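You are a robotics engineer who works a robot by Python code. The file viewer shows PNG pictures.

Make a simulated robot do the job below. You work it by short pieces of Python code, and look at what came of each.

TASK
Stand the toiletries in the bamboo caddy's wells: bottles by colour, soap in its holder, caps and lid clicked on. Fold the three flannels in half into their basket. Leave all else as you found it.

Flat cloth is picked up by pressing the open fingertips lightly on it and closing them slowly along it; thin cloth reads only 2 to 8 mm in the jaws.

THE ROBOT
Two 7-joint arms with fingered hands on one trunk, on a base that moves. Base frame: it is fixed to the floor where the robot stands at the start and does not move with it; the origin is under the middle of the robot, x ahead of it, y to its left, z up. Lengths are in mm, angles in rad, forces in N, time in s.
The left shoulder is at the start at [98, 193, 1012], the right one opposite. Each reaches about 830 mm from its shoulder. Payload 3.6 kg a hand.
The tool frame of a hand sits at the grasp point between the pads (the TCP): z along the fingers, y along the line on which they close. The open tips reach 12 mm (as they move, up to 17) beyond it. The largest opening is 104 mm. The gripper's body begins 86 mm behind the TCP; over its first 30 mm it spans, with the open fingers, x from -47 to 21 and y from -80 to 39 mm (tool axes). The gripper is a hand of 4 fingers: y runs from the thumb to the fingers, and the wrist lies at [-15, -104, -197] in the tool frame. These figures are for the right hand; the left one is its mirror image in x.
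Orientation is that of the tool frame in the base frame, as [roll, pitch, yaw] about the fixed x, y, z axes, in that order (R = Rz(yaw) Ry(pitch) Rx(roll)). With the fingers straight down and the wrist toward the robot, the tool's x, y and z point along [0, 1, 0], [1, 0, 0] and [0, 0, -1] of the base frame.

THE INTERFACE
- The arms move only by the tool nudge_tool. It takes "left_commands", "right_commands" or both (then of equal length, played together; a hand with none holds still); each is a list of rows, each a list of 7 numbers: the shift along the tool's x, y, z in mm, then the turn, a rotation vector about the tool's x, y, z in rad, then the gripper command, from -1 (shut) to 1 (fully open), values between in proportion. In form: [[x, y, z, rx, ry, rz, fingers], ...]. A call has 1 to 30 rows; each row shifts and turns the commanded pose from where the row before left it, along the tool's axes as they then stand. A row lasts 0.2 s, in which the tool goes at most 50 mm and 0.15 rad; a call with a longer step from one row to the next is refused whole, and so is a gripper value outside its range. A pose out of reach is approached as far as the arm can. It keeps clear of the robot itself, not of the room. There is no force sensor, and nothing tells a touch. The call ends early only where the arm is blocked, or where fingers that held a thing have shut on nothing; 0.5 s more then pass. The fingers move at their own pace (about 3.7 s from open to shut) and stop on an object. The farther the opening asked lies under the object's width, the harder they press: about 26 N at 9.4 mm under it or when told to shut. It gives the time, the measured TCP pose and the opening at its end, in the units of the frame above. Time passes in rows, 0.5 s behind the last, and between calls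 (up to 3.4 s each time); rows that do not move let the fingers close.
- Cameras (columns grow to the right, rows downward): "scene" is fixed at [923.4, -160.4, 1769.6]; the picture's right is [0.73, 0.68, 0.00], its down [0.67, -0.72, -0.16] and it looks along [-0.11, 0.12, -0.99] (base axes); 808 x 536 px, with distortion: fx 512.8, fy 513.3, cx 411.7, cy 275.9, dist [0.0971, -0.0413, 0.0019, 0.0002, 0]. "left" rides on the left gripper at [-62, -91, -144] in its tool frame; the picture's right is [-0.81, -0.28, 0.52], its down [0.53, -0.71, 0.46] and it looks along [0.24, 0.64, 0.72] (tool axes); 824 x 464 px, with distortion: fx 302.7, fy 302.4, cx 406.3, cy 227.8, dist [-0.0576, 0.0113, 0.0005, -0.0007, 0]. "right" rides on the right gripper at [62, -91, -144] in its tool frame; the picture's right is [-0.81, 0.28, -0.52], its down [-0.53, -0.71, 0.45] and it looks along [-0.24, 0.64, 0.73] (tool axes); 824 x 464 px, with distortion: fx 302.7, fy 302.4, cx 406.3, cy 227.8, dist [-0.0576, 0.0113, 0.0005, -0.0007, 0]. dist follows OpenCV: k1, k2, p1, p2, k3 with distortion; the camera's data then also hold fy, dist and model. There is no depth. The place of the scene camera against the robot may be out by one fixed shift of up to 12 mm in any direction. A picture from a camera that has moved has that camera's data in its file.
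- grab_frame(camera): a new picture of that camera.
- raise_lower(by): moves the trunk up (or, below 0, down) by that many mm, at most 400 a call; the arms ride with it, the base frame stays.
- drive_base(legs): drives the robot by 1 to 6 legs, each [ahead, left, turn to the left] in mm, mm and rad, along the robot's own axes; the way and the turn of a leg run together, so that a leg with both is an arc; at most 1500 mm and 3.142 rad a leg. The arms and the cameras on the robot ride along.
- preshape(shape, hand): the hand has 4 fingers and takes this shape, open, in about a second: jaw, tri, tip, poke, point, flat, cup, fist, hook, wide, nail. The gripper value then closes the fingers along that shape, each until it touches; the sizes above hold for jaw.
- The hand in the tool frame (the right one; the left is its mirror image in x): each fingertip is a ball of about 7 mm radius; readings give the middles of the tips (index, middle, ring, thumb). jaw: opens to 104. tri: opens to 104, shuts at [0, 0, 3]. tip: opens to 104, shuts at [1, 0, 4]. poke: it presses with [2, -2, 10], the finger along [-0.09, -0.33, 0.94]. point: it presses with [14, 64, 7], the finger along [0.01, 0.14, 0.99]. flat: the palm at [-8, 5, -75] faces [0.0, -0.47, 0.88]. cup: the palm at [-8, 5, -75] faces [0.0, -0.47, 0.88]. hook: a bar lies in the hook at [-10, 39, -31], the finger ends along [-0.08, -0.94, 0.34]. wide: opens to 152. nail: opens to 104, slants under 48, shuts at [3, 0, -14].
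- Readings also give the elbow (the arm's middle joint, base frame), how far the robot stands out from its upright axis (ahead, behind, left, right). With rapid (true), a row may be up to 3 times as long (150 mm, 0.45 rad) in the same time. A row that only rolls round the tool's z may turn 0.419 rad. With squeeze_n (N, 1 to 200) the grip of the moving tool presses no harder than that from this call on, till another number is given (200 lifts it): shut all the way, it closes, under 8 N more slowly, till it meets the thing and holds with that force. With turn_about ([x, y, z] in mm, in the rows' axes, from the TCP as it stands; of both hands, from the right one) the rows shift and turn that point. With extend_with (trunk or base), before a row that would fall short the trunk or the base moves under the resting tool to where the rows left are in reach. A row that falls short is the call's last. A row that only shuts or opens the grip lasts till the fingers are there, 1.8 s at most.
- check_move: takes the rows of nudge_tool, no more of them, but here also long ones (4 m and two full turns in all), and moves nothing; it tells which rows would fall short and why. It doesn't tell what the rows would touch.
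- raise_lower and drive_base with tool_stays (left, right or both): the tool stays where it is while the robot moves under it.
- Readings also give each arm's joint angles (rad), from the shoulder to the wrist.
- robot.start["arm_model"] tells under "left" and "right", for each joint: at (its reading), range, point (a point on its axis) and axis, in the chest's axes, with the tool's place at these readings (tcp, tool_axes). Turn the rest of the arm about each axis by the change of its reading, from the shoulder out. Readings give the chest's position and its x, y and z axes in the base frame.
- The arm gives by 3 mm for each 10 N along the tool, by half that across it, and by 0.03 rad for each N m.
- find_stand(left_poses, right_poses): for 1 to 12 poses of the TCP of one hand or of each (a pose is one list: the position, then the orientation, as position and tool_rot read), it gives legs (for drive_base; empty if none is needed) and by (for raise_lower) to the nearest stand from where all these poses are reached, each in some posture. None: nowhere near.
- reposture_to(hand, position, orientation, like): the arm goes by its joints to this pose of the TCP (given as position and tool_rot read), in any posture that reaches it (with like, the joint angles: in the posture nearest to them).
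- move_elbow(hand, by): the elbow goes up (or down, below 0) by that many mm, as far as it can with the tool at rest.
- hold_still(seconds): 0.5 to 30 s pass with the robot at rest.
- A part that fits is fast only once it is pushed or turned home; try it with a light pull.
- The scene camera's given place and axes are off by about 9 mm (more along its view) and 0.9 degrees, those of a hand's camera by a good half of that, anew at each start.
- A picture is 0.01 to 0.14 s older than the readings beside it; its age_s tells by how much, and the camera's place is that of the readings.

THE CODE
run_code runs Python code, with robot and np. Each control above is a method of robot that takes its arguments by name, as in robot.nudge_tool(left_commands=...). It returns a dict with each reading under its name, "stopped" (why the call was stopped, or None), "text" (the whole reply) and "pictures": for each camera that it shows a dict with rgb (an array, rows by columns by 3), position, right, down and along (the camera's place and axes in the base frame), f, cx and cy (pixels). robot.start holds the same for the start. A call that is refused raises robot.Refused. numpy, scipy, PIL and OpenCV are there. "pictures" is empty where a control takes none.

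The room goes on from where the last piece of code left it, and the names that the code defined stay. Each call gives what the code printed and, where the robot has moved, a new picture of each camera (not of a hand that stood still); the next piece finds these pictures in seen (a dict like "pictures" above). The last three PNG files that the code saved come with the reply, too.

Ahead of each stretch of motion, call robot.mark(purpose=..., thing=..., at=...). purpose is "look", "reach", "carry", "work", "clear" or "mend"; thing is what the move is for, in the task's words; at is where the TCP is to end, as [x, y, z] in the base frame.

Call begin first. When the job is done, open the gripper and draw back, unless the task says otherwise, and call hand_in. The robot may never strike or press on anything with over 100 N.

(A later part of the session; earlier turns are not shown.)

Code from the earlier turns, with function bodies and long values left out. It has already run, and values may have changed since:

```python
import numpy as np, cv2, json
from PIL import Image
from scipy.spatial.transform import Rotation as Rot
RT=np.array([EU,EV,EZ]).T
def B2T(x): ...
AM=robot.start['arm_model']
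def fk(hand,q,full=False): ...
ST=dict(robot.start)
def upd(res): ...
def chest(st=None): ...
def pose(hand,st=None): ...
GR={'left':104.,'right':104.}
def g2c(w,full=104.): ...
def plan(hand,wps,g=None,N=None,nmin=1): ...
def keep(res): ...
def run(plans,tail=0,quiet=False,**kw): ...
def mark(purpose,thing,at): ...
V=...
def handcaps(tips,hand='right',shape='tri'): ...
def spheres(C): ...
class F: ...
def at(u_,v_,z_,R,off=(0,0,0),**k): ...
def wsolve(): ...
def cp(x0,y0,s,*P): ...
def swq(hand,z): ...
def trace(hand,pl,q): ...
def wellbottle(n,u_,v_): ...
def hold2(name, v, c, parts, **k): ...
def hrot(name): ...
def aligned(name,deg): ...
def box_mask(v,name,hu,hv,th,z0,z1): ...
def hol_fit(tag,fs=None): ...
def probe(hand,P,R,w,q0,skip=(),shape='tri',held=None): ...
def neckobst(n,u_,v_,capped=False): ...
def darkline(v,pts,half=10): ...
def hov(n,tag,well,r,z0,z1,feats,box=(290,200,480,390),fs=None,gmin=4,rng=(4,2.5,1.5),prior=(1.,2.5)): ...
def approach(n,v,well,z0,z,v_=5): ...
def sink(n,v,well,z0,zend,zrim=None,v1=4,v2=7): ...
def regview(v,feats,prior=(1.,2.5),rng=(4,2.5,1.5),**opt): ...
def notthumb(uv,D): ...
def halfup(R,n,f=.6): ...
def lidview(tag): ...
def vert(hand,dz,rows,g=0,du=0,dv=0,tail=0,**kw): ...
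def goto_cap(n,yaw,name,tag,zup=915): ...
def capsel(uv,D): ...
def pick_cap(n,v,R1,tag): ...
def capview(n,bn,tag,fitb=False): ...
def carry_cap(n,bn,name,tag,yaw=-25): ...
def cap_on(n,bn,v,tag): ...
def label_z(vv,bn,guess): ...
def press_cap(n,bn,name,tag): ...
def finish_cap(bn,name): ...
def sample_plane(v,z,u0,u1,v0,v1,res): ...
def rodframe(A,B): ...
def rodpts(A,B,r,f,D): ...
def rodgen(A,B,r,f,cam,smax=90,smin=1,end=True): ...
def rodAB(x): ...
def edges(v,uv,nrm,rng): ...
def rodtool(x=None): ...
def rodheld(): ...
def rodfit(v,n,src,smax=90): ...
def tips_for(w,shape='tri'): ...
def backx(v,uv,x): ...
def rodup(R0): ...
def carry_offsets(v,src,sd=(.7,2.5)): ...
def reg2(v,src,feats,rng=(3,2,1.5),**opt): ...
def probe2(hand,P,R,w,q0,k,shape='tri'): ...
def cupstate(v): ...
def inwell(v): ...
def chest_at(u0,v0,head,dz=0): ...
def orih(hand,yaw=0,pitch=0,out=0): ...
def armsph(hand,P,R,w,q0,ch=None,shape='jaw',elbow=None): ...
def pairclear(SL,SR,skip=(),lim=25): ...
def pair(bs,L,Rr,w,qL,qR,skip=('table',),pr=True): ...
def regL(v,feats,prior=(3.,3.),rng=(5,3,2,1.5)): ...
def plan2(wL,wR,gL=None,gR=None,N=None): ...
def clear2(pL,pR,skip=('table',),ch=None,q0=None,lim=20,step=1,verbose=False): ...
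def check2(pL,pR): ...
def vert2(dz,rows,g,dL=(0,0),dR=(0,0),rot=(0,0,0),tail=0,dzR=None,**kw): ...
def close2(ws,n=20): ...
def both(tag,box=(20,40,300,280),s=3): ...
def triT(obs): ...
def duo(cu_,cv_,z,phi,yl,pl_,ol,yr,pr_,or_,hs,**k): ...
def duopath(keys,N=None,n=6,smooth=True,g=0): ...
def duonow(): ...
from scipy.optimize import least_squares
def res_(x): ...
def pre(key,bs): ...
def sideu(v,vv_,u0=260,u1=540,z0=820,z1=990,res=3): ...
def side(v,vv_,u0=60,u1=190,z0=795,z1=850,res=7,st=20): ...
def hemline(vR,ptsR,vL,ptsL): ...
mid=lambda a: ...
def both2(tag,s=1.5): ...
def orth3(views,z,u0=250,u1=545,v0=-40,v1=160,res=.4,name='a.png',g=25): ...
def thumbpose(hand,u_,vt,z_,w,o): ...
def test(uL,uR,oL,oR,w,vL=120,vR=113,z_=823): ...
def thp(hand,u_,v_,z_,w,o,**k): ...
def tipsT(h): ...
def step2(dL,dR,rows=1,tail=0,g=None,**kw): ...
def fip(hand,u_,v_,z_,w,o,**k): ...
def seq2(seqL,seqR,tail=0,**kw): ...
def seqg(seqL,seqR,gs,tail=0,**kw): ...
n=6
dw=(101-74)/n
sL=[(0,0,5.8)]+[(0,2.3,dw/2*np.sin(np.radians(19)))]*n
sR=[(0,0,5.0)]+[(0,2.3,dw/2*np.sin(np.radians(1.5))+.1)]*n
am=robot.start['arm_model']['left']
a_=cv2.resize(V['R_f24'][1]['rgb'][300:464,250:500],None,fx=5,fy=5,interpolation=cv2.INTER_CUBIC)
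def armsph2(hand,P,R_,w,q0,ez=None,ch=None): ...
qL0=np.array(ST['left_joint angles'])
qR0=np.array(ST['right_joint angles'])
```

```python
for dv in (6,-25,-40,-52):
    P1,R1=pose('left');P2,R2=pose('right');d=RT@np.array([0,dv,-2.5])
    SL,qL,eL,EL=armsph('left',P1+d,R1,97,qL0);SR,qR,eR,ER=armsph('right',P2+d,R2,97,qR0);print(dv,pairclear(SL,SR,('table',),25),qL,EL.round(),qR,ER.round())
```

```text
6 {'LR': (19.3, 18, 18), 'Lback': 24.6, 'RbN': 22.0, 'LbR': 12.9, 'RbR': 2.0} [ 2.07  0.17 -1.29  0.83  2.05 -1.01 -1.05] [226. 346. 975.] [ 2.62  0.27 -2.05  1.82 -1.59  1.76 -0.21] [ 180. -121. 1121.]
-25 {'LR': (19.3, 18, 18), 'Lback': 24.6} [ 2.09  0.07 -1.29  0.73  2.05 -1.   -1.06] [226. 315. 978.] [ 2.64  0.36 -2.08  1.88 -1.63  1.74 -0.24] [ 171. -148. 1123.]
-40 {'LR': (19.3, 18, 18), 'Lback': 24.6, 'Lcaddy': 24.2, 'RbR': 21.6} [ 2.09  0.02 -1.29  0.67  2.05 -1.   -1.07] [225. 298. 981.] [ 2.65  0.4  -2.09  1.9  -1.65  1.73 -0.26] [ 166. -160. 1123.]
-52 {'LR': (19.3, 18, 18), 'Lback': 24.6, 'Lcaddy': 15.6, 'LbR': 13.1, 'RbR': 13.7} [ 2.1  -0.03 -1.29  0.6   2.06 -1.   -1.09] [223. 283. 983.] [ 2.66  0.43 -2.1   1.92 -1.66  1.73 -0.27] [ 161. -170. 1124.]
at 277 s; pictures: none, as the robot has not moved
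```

```python
seq2([(0,3,0),(0,2,-1),(0,0,-1.2)],[(0,2.5,0),(0,1.5,-2),(0,0,-1.8)])
both2('f25')
```

```text
left asked [ 0.   5.  -2.2] went [-0.3  5.2 -2.3] thumb [468.1, 76.9, 817.9] w 95.4 None
right asked [ 0.   4.  -3.8] went [ 0.4  4.3 -4. ] thumb [323.4, 81.5, 817.0] w 96.6 None
at 278 s; pictures: scene, right, left, a.png
```

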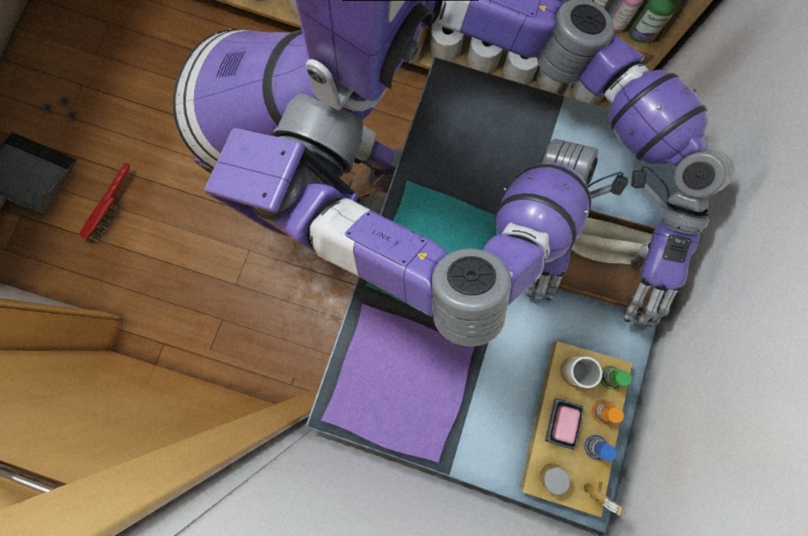

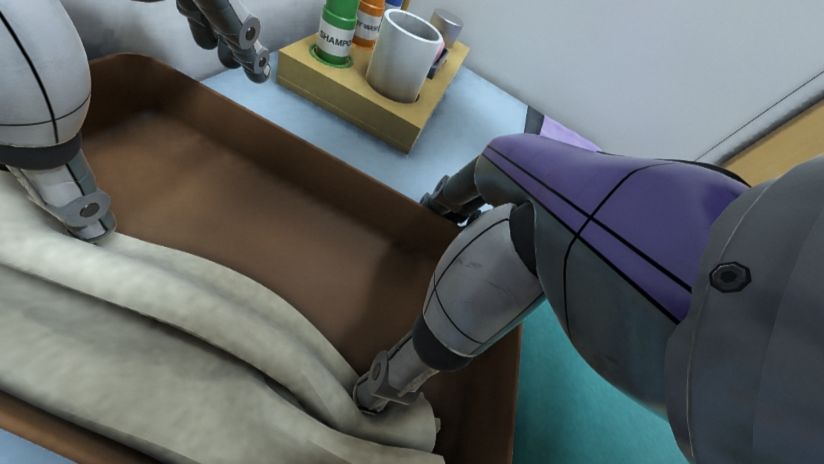

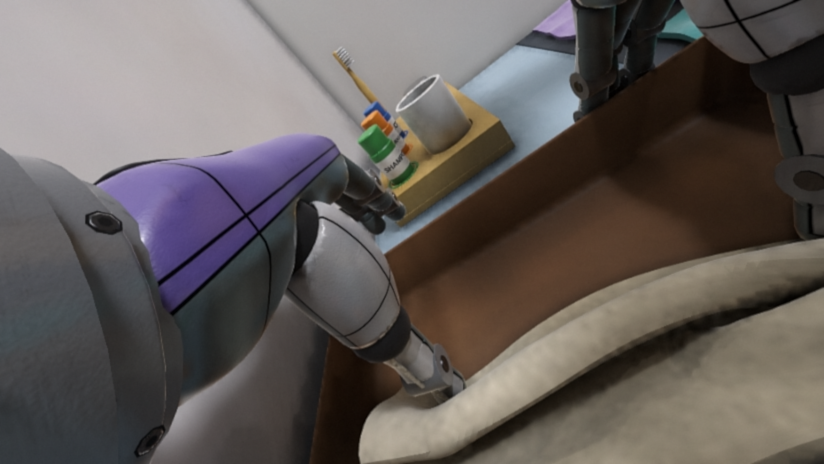

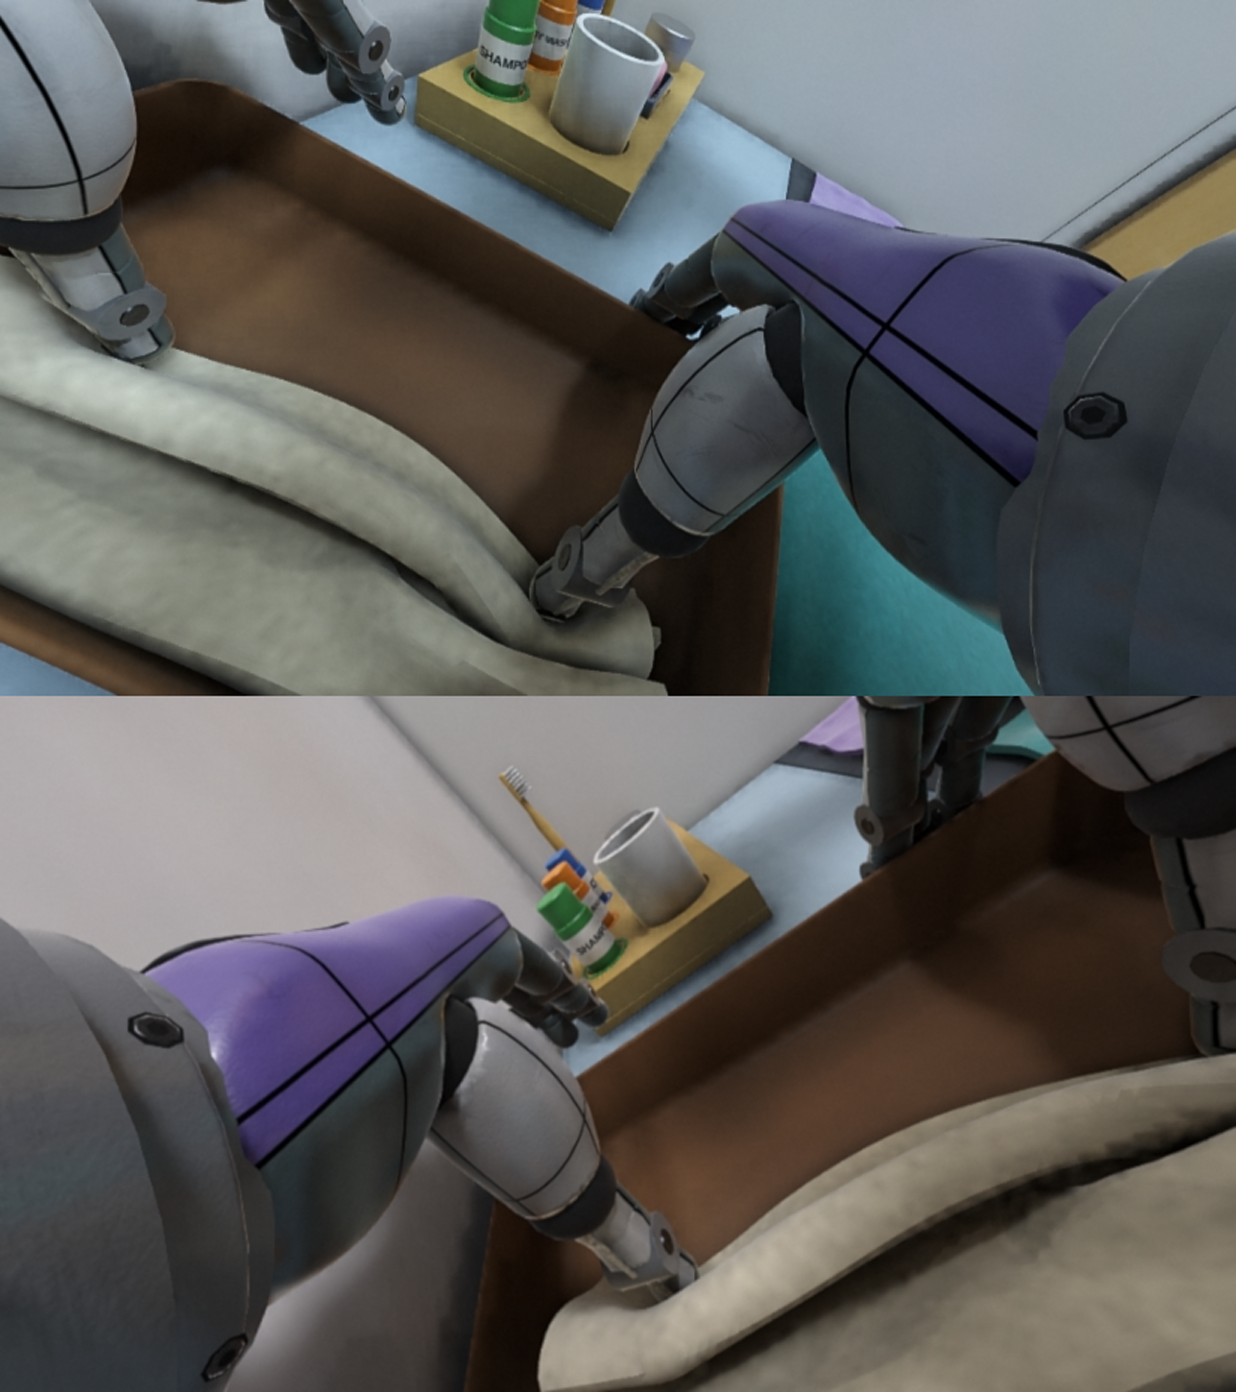

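```python
def pinchp(hand,u_,v_,z_,o,**k): return at(u_,v_,z_,orih(hand,*o),(0,0,3.2),**k)
def hold(hand,N):
    p,R_=pose(hand);return (np.repeat(p[None],N+1,0),np.repeat(R_[None],N+1,0),np.full(N+1,float(GR[hand])))
print(B2T(pose('left')[0]),GR)
GR['left']=GR['right']=GR['right']
for oP in ((-90,2,0),(-90,-2,0),(-88,5,0)):
    aL=[pinchp('left',468,30,856,(-87,16,-3)),pinchp('left',467,60,866,(-88,8,-2)),pinchp('left',466,82,854,oP),pinchp('left',466,84,838,oP)]
    pL=plan('left',aL,N=11);pL=(pL[0],pL[1],np.linspace(96,50,12))
    clear2(pL,hold('right',11))
for i in range(len(pL[0])): print(B2T(pL[0][i]+np.array(tips_for(pL[2][i],'jaw'))[[1,3]]*[-1,1,1]@pL[1][i].T).round().tolist())
```

```text
[471.65  23.42 838.7 ] {'left': np.float64(101.0), 'right': np.float64(101.0)}
rows 11 clear {'LR': (6.7, 4), 'LbR': (11.7, 1), 'RbR': (4.3, 0), 'Lback': (10.9, 9), 'LbL': (5.9, 9)} ikerr [0. 0.] 
  qL [ 2.2   0.14 -1.4   0.7   2.   -1.28 -1.02] [ 229.  335. 1012.] qR [ 2.62  0.27 -2.05  1.82 -1.6   1.76 -0.21] [ 180. -122. 1120.]
rows 11 clear {'LR': (6.9, 3), 'LbR': (11.8, 1), 'RbR': (4.3, 0), 'Lback': (10.9, 9), 'LbL': (6.8, 10)} ikerr [0. 0.] 
  qL [ 2.23  0.09 -1.43  0.65  1.97 -1.32 -1.01] [ 228.  320. 1019.] qR [ 2.62  0.27 -2.05  1.82 -1.6   1.76 -0.21] [ 180. -122. 1120.]
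rows 11 clear {'LR': (6.5, 4), 'LbR': (11.5, 2), 'RbR': (4.3, 0), 'Lback': (15.2, 9), 'LbL': (5.4, 9)} ikerr [0. 0.] 
  qL [ 2.18  0.19 -1.38  0.78  2.01 -1.22 -0.98] [ 228.  352. 1005.] qR [ 2.62  0.27 -2.05  1.82 -1.6   1.76 -0.21] [ 180. -122. 1120.]
[[486.0, -29.0, 853.0], [469.0, 75.0, 818.0]]
[[485.0, -26.0, 855.0], [469.0, 74.0, 822.0]]
[[483.0, -23.0, 860.0], [468.0, 74.0, 829.0]]
[[482.0, -17.0, 866.0], [467.0, 77.0, 839.0]]
[[481.0, -9.0, 869.0], [466.0, 82.0, 847.0]]
[[480.0, 2.0, 870.0], [466.0, 89.0, 852.0]]
[[479.0, 14.0, 870.0], [466.0, 98.0, 858.0]]
[[479.0, 28.0, 866.0], [465.0, 109.0, 857.0]]
[[478.0, 41.0, 858.0], [465.0, 117.0, 852.0]]
[[478.0, 47.0, 850.0], [465.0, 119.0, 845.0]]
[[478.0, 50.0, 843.0], [465.0, 118.0, 839.0]]
[[478.0, 52.0, 840.0], [465.0, 116.0, 836.0]]
at 278 s; pictures: none, as the robot has not moved
```

```python
oP=(-89,2,0)
aL=[pinchp('left',468,28,856,(-87,16,-3)),pinchp('left',467,60,866,(-88,9,-2)),pinchp('left',466,80,854,oP),pinchp('left',466,82,838,oP)]
pL=plan('left',aL,N=11);pL=(pL[0],pL[1],np.linspace(96,50,12))
clear2(pL,hold('right',11))
mark('mend','cream flannel: take it up again to fold it evenly',pL[0][-1])
res=run({'left':pL});print(tipsT('left'))
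both2('f26')
orth3(('R_f26','L_f26','S_f26'),815,res=.4,name='b.png')
```

```text
rows 11 clear {'LR': (6.5, 3), 'LbR': (11.9, 1), 'RbR': (4.3, 0), 'Lback': (12.9, 9), 'LbL': (7.8, 9)} ikerr [0. 0.] 
  qL [ 2.2   0.14 -1.4   0.72  1.99 -1.27 -1.  ] [ 229.  337. 1012.] qR [ 2.62  0.27 -2.05  1.82 -1.6   1.76 -0.21] [ 180. -122. 1120.]
left rows 11 err [-0.08 -0.21  0.4 ] [-0.1   0.11  0.02]
t 280.5 stopped: None
left T [465.9  81.9 841.6] w 49.3 elbowT [ 228.  336. 1009.] q [2.19, 0.143, -1.368, 0.719, 1.962, -1.279, -0.99]
   tips [[-5.5, 32.3, 3.3], [10.5, 31.5, 3.7], [27.5, 32.3, 1.0], [-0.8, -32.1, 3.3]]
   TEXT ["left joints allow a turn about the tool's z of: [0.175, -0.873]"]
[[461.   49.4 839.5]
 [477.   50.5 839. ]
 [494.   50.1 841.7]
 [464.5 113.8 837.1]]
at 280 s; pictures: scene, left, a.png, b.png
```

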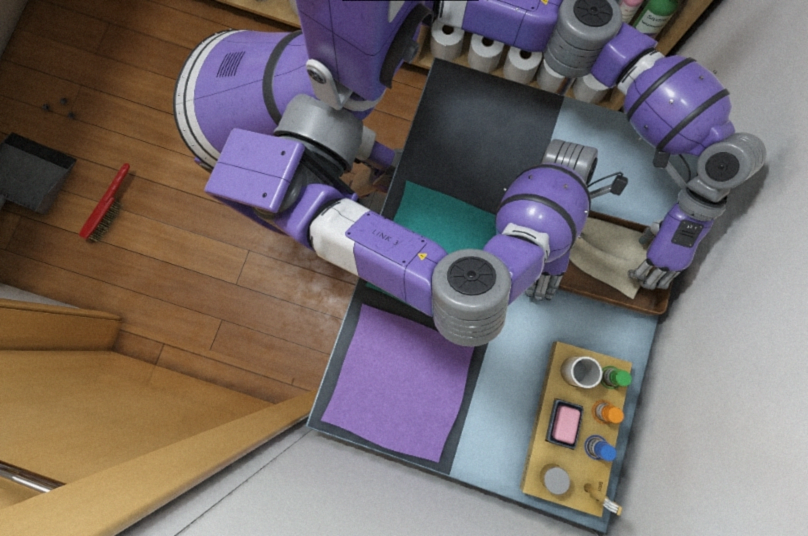

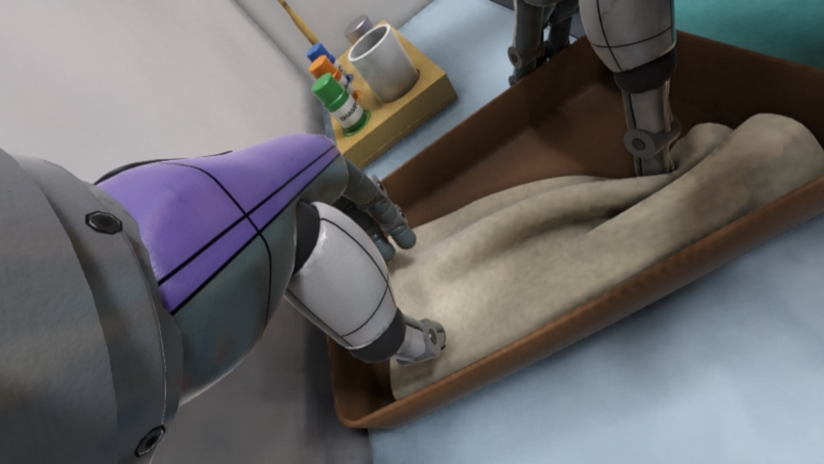

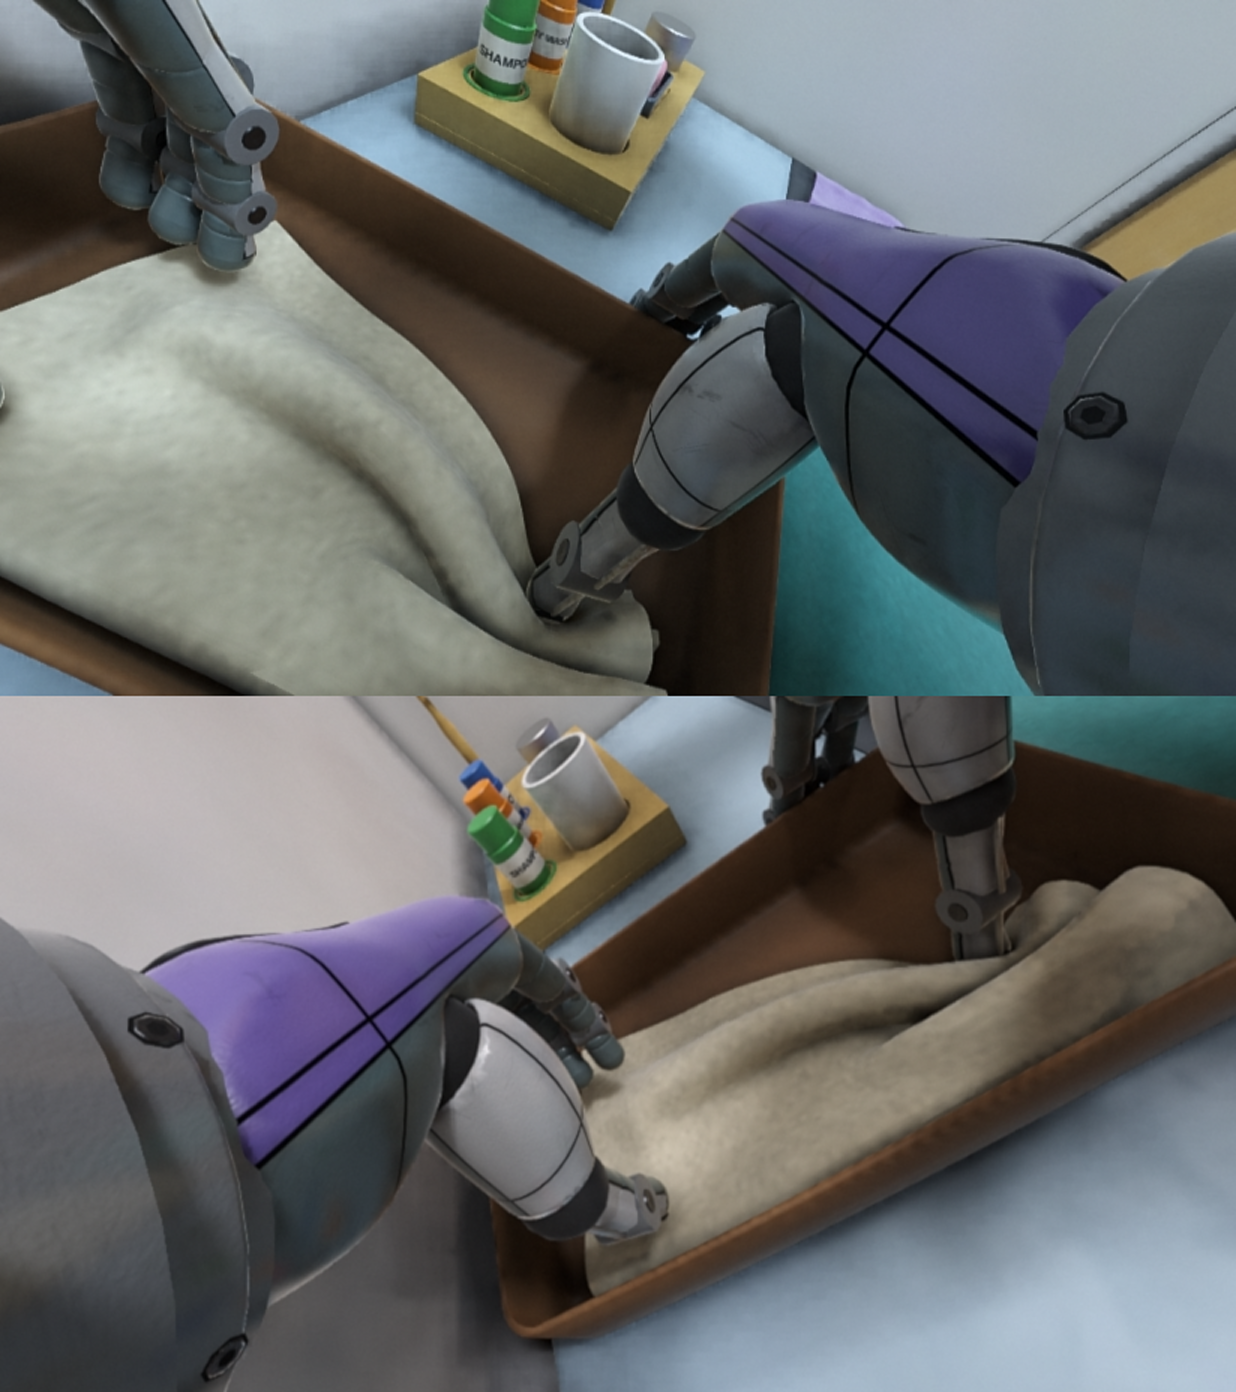

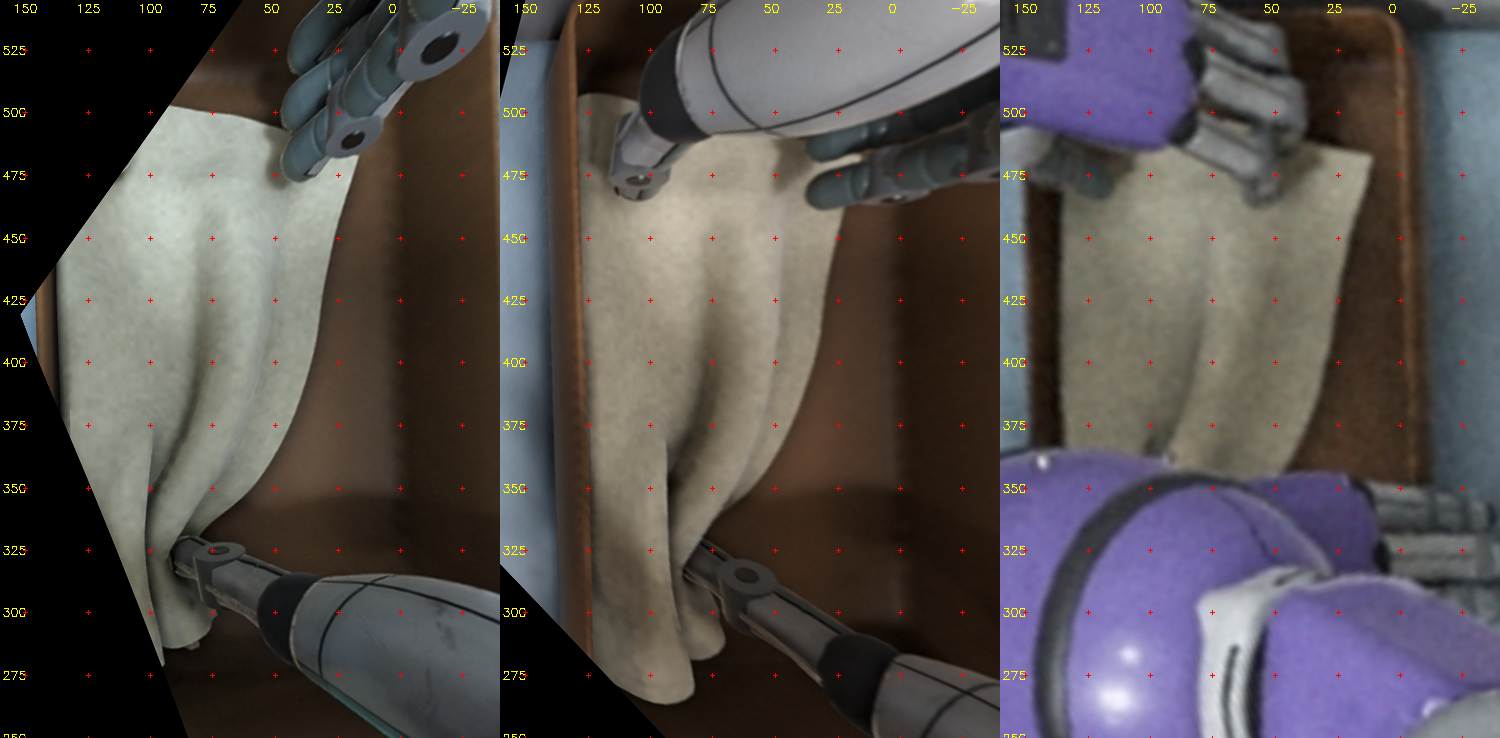

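```python
wG=58;oG=(-89,-3.6,2)
for o_ in ((-89,-3.6,2),(-89,-3.6,0),(-86,-3.6,2)):
  for w_,vt,z_ in ((58,102,819.5),(30,102,819.5),(6,100,821)):
    a=thp('left',460,vt,z_,w_,o_)
    SL,qL,eL,EL=armsph('left',a['p'],a['R'],w_,np.array(ST['left_joint angles']));SR,qR,eR,ER=armsph('right',*pose('right'),97,np.array(ST['right_joint angles']))
    print(o_,w_,pairclear(SL,SR,('table',),20),EL.round(),B2T(a['p']+np.array(tips_for(w_,'jaw'))*[-1,1,1]@a['R'].T).round(1).tolist())
```

```text
(-89, -3.6, 2) 58 {'LR': (0.7, 72, 55), 'Lback': 10.9, 'LbR': 8.6, 'RbR': 3.1} [ 225.  293. 1010.] [[455.1, 29.5, 814.5], [472.1, 29.8, 813.4], [489.2, 28.9, 816.7], [460.0, 102.0, 819.8]]
(-89, -3.6, 2) 30 {'LR': (13.6, 72, 55), 'Lback': 11.1, 'RbR': 3.1} [ 227.  311. 1009.] [[454.7, 57.4, 816.2], [471.6, 57.8, 815.1], [488.8, 56.8, 818.5], [460.0, 102.0, 819.8]]
(-89, -3.6, 2) 6 {'LR': (20.0, 18, 18), 'Lback': 11.3, 'RbR': 3.1} [ 228.  322. 1009.] [[454.3, 79.4, 819.2], [471.3, 79.7, 818.1], [488.4, 78.8, 821.5], [460.0, 100.0, 821.3]]
(-89, -3.6, 0) 58 {'LR': (1.5, 18, 18), 'Lback': 18.0, 'LbR': 8.8, 'RbR': 3.1} [ 227.  308. 1009.] [[455.3, 29.5, 814.2], [472.3, 29.8, 813.7], [489.3, 28.9, 817.7], [460.0, 102.0, 819.8]]
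(-89, -3.6, 0) 30 {'LR': (10.1, 18, 18), 'Lback': 18.2, 'RbR': 3.1} [ 228.  324. 1008.] [[454.8, 57.4, 816.0], [471.8, 57.8, 815.5], [488.8, 56.8, 819.4], [460.0, 102.0, 819.8]]
(-89, -3.6, 0) 6 {'LR': (16.4, 18, 18), 'Lback': 18.4, 'RbR': 3.1} [ 228.  334. 1008.] [[454.4, 79.4, 819.0], [471.4, 79.7, 818.5], [488.4, 78.8, 822.4], [460.0, 100.0, 821.3]]
(-86, -3.6, 2) 58 {'LR': (2.1, 18, 18), 'Lback': 13.8, 'LbR': 9.1, 'RbR': 3.1} [ 226.  301. 1009.] [[458.9, 29.3, 814.5], [475.8, 30.5, 813.4], [493.0, 30.5, 816.7], [460.0, 102.0, 819.8]]
(-86, -3.6, 2) 30 {'LR': (9.3, 18, 18), 'Lback': 14.8, 'RbR': 3.1} [ 228.  319. 1008.] [[457.0, 57.2, 816.2], [473.9, 58.4, 815.1], [491.1, 58.4, 818.5], [460.0, 102.0, 819.8]]
(-86, -3.6, 2) 6 {'LR': (15.0, 18, 18), 'Lback': 15.6, 'RbR': 3.1} [ 228.  331. 1009.] [[455.4, 79.1, 819.2], [472.3, 80.3, 818.1], [489.5, 80.3, 821.5], [460.0, 100.0, 821.3]]
at 280 s; pictures: none, as the robot has not moved
```

```python
oG=(-89,-2.3,1)
a=thp('left',461,105,818.9,58,oG)
print(B2T(a['p']+np.array(tips_for(58,'jaw'))*[-1,1,1]@a['R'].T).round(1).tolist())
pL=plan('left',[thp('left',461,106,828,58,oG,v=15),dict(a,v=5)],g=58,N=6)
clear2(pL,hold('right',6))
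res=run({'left':pL});print(tipsT('left'))
both2('f27')
```

```text
[[456.2, 32.4, 815.4], [473.2, 32.7, 814.6], [490.3, 31.8, 818.3], [461.0, 105.0, 819.2]]
rows 6 clear {'LR': (8.5, 5), 'Lback': (12.7, 0), 'LbL': (6.5, 0), 'RbR': (4.4, 0), 'LbR': (12.7, 6)} ikerr [0. 0.] 
  qL [ 2.19  0.05 -1.41  0.63  1.93 -1.3  -0.99] [ 227.  308. 1007.] qR [ 2.62  0.27 -2.05  1.82 -1.6   1.76 -0.21] [ 180. -122. 1120.]
left rows 6 err [-0.24 -0.06  0.46] [-0.2  -0.09  0.08]
t 282.2 stopped: None
left T [461.4  68.6 820.7] w 56.8 elbowT [ 227.  310. 1006.] q [2.183, 0.059, -1.4, 0.637, 1.92, -1.295, -0.979]
   tips [[-5.6, 35.4, 3.4], [11.7, 36.0, 4.0], [26.9, 36.6, 1.3], [-0.3, -36.5, 2.6]]
   TEXT ["left joints allow a turn about the tool's z of: [0.0, -0.698]"]
[[456.4  33.2 816.1]
 [473.7  33.  815.2]
 [489.   32.5 817.6]
 [460.4 105.1 819.4]]
at 282 s; pictures: scene, left, a.png
```

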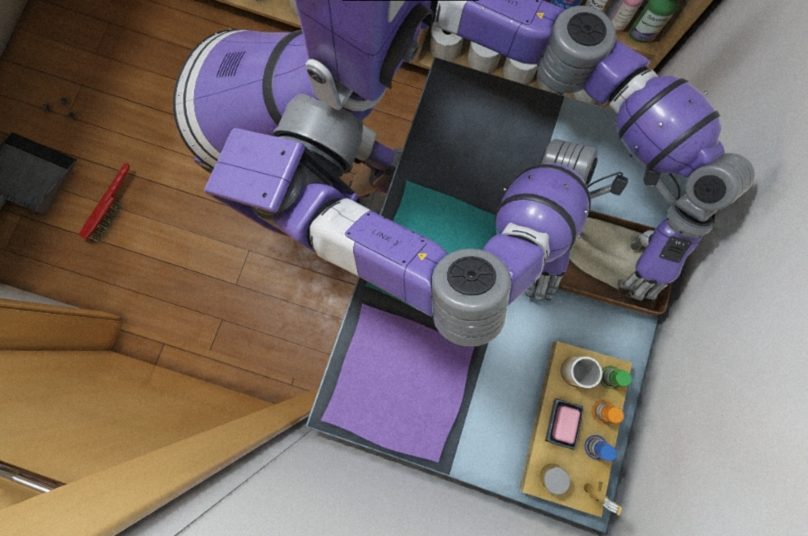

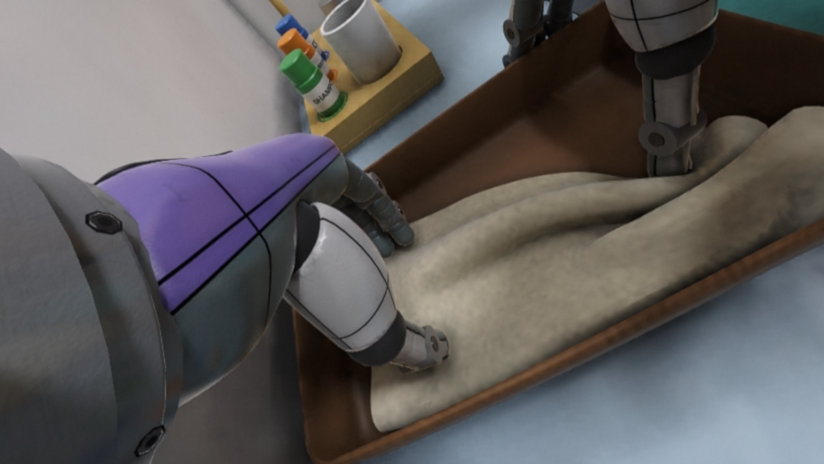

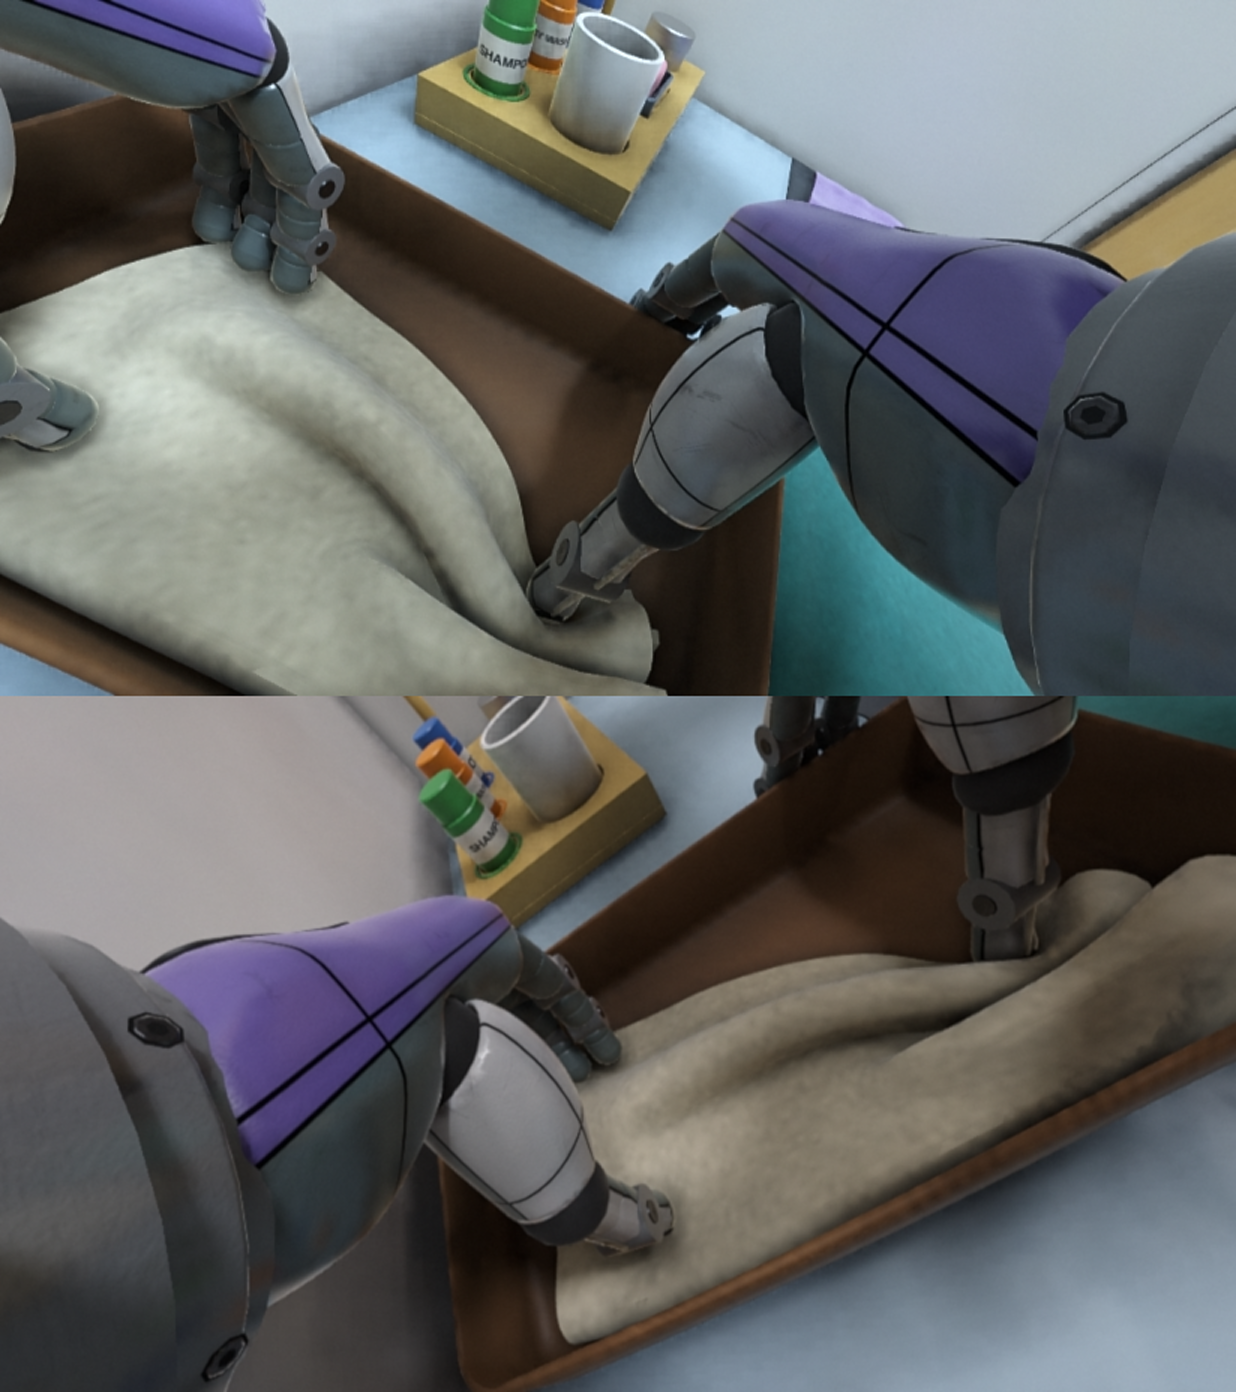

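```python
def seq1(hand,sq,gs,tail=0,rot=None,**kw):
    p,R_=pose(hand);p0=p.copy();rot=rot or [(0,0,0)]*len(sq)
    rows=[[*map(float,(RT@np.array(d,float))@R_),*map(float,r),g2c(g)] for d,g,r in zip(sq,gs,rot)]+[[0,0,0,0,0,0,g2c(gs[-1])]]*tail;GR[hand]=gs[-1]
    res=upd(robot.nudge_tool(**{hand+'_commands':rows},**kw));keep(res);p,R_=pose(hand)
    print(hand,'asked',np.sum(sq,0).round(1),'went',((p-p0)@RT).round(1),'tips',tipsT(hand).tolist(),'w',ST[hand+'_grip_width'],res['stopped'])
seq1('left',[(0,0,-1.0)]+[(0,2,-.08)]*7,[58]+list(58-4*np.arange(1,8)),squeeze_n=20)
both2('f28')
```

```text
left asked [ 0.  14.  -1.6] went [-0.4 13.2 -0.7] tips [[455.4, 58.8, 815.4], [472.0, 60.9, 815.0], [488.6, 60.0, 818.2], [460.8, 105.2, 817.8]] w 29.1 None
at 284 s; pictures: scene, left, a.png
```

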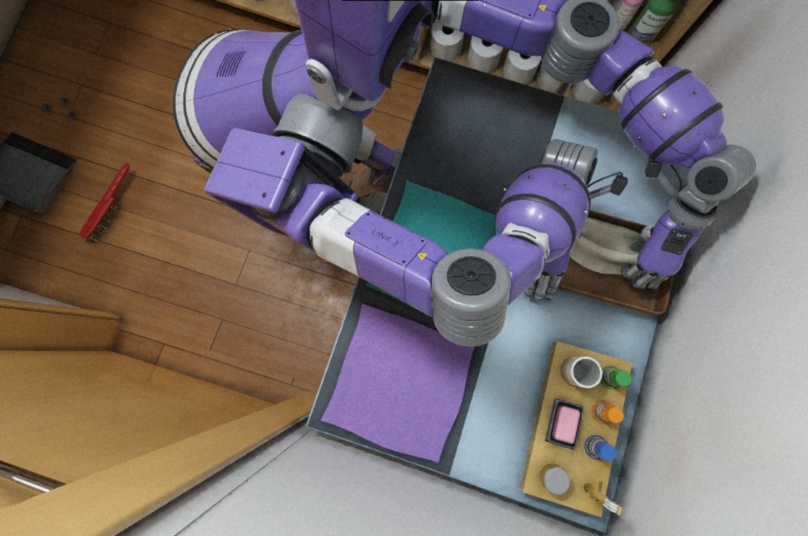

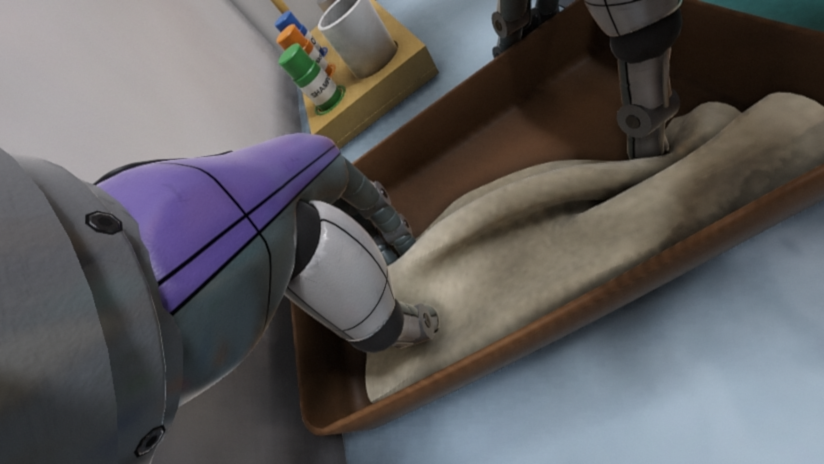

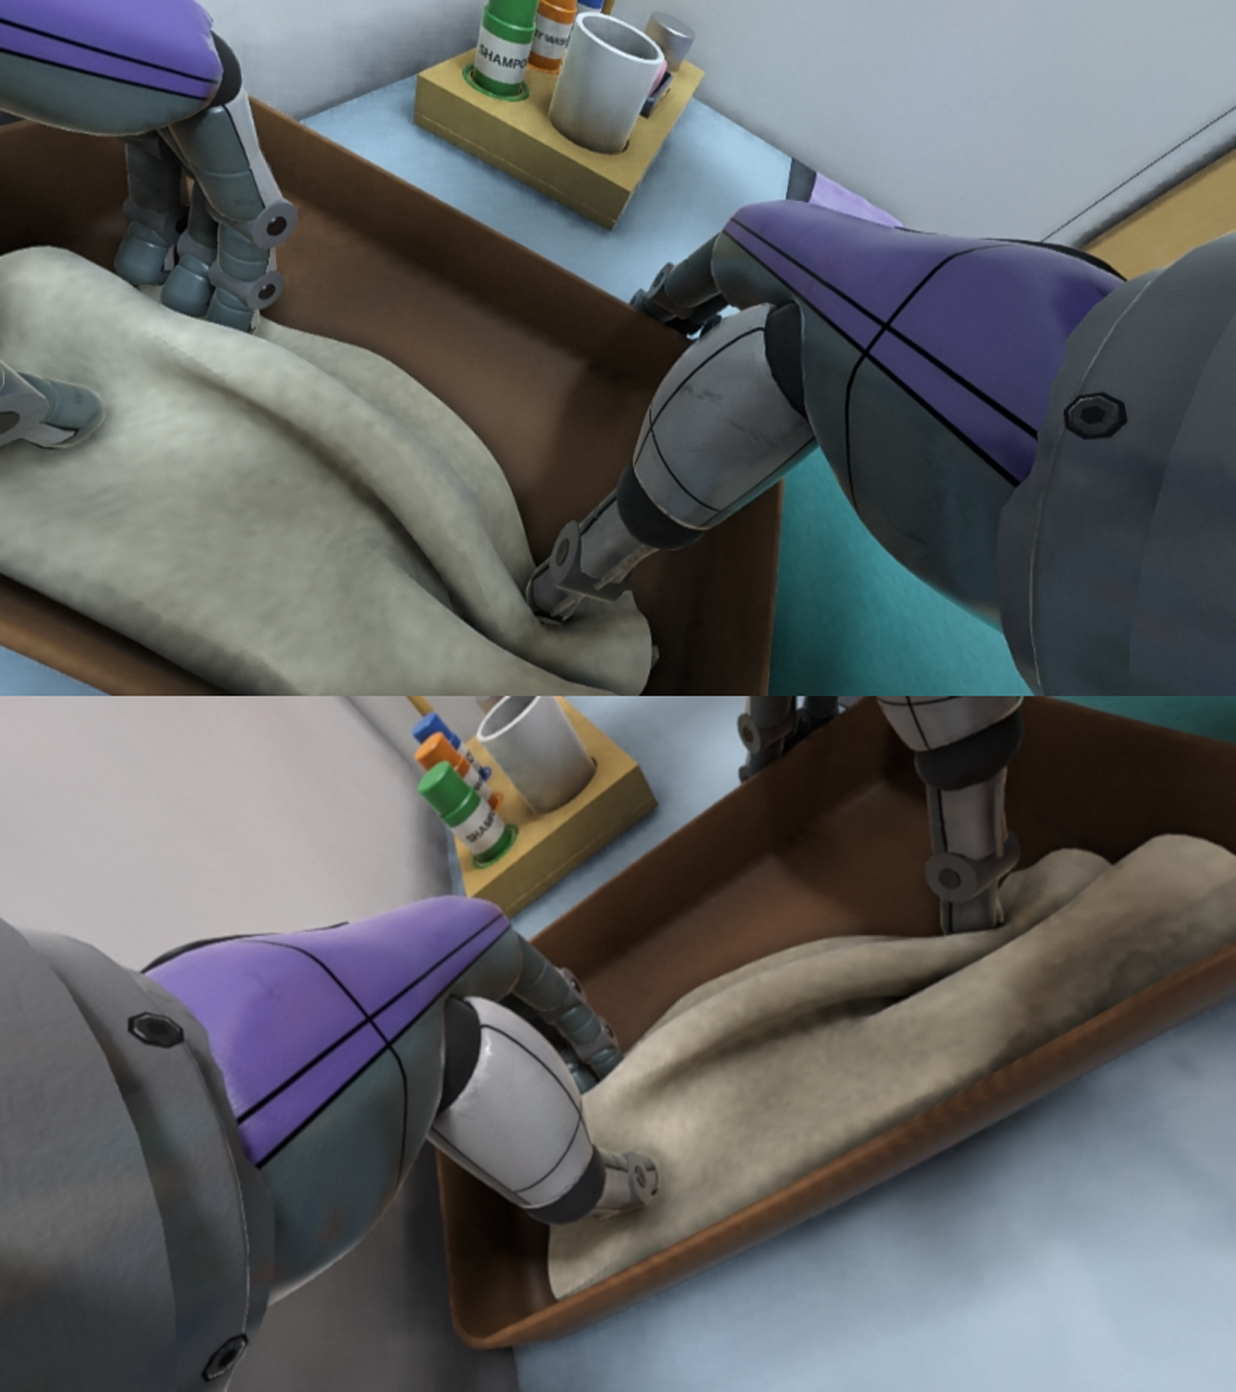

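```python
ws=[30,30,30,26,22,18,14,10,6];ps=[-2.3,2,6,8,9.5,11,12,12.5,13];zs=[818,818.3,818.6,818.8,819,819.3,819.6,820,820.4];vs=[105,105,105,104.5,104,103,102,101,100]
Ws=[thp('left',461+i*.5,vs[i],zs[i],ws[i],(-89-i*.1,ps[i],1-i*.4)) for i in range(9)]
P_=np.array([w['p'] for w in Ws]);R_=np.array([w['R'] for w in Ws]);P_[0],R_[0]=pose('left')
pL=(P_,R_,np.array(ws[:-1]+[0.]))
clear2(pL,hold('right',8))
res=run({'left':pL},tail=1,squeeze_n=20);print(tipsT('left'))
both2('f29')
```

```text
rows 8 clear {'LR': (17.3, 0), 'Lback': (14.6, 0), 'LbL': (11.4, 6), 'RbR': (4.4, 0), 'Lmop': (3.5, 8)} ikerr [0. 0.] 
  qL [ 2.09  0.29 -1.33  0.89  2.07 -1.14 -1.1 ] [223. 382. 979.] qR [ 2.62  0.27 -2.05  1.82 -1.6   1.76 -0.21] [ 180. -122. 1120.]
left rows 9 err [ 0.23  1.17 -1.34] [ 0.48 -0.03 -0.02]
t 286.4 stopped: None
left T [465.1  91.8 824.1] w 9.5 elbowT [223. 382. 978.] q [2.082, 0.286, -1.312, 0.887, 2.047, -1.147, -1.093]
   tips [[-7.1, 11.4, 3.8], [11.9, 11.9, 4.0], [27.1, 7.9, 1.6], [-1.7, -6.9, 1.8]]
   TEXT ["left joints allow a turn about the tool's z of: [0.175, -1.047]"]
[[458.1  79.8 822.6]
 [477.1  79.3 823.2]
 [492.2  83.8 825.3]
 [463.5  98.1 820.8]]
at 286 s; pictures: scene, left, a.png
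```

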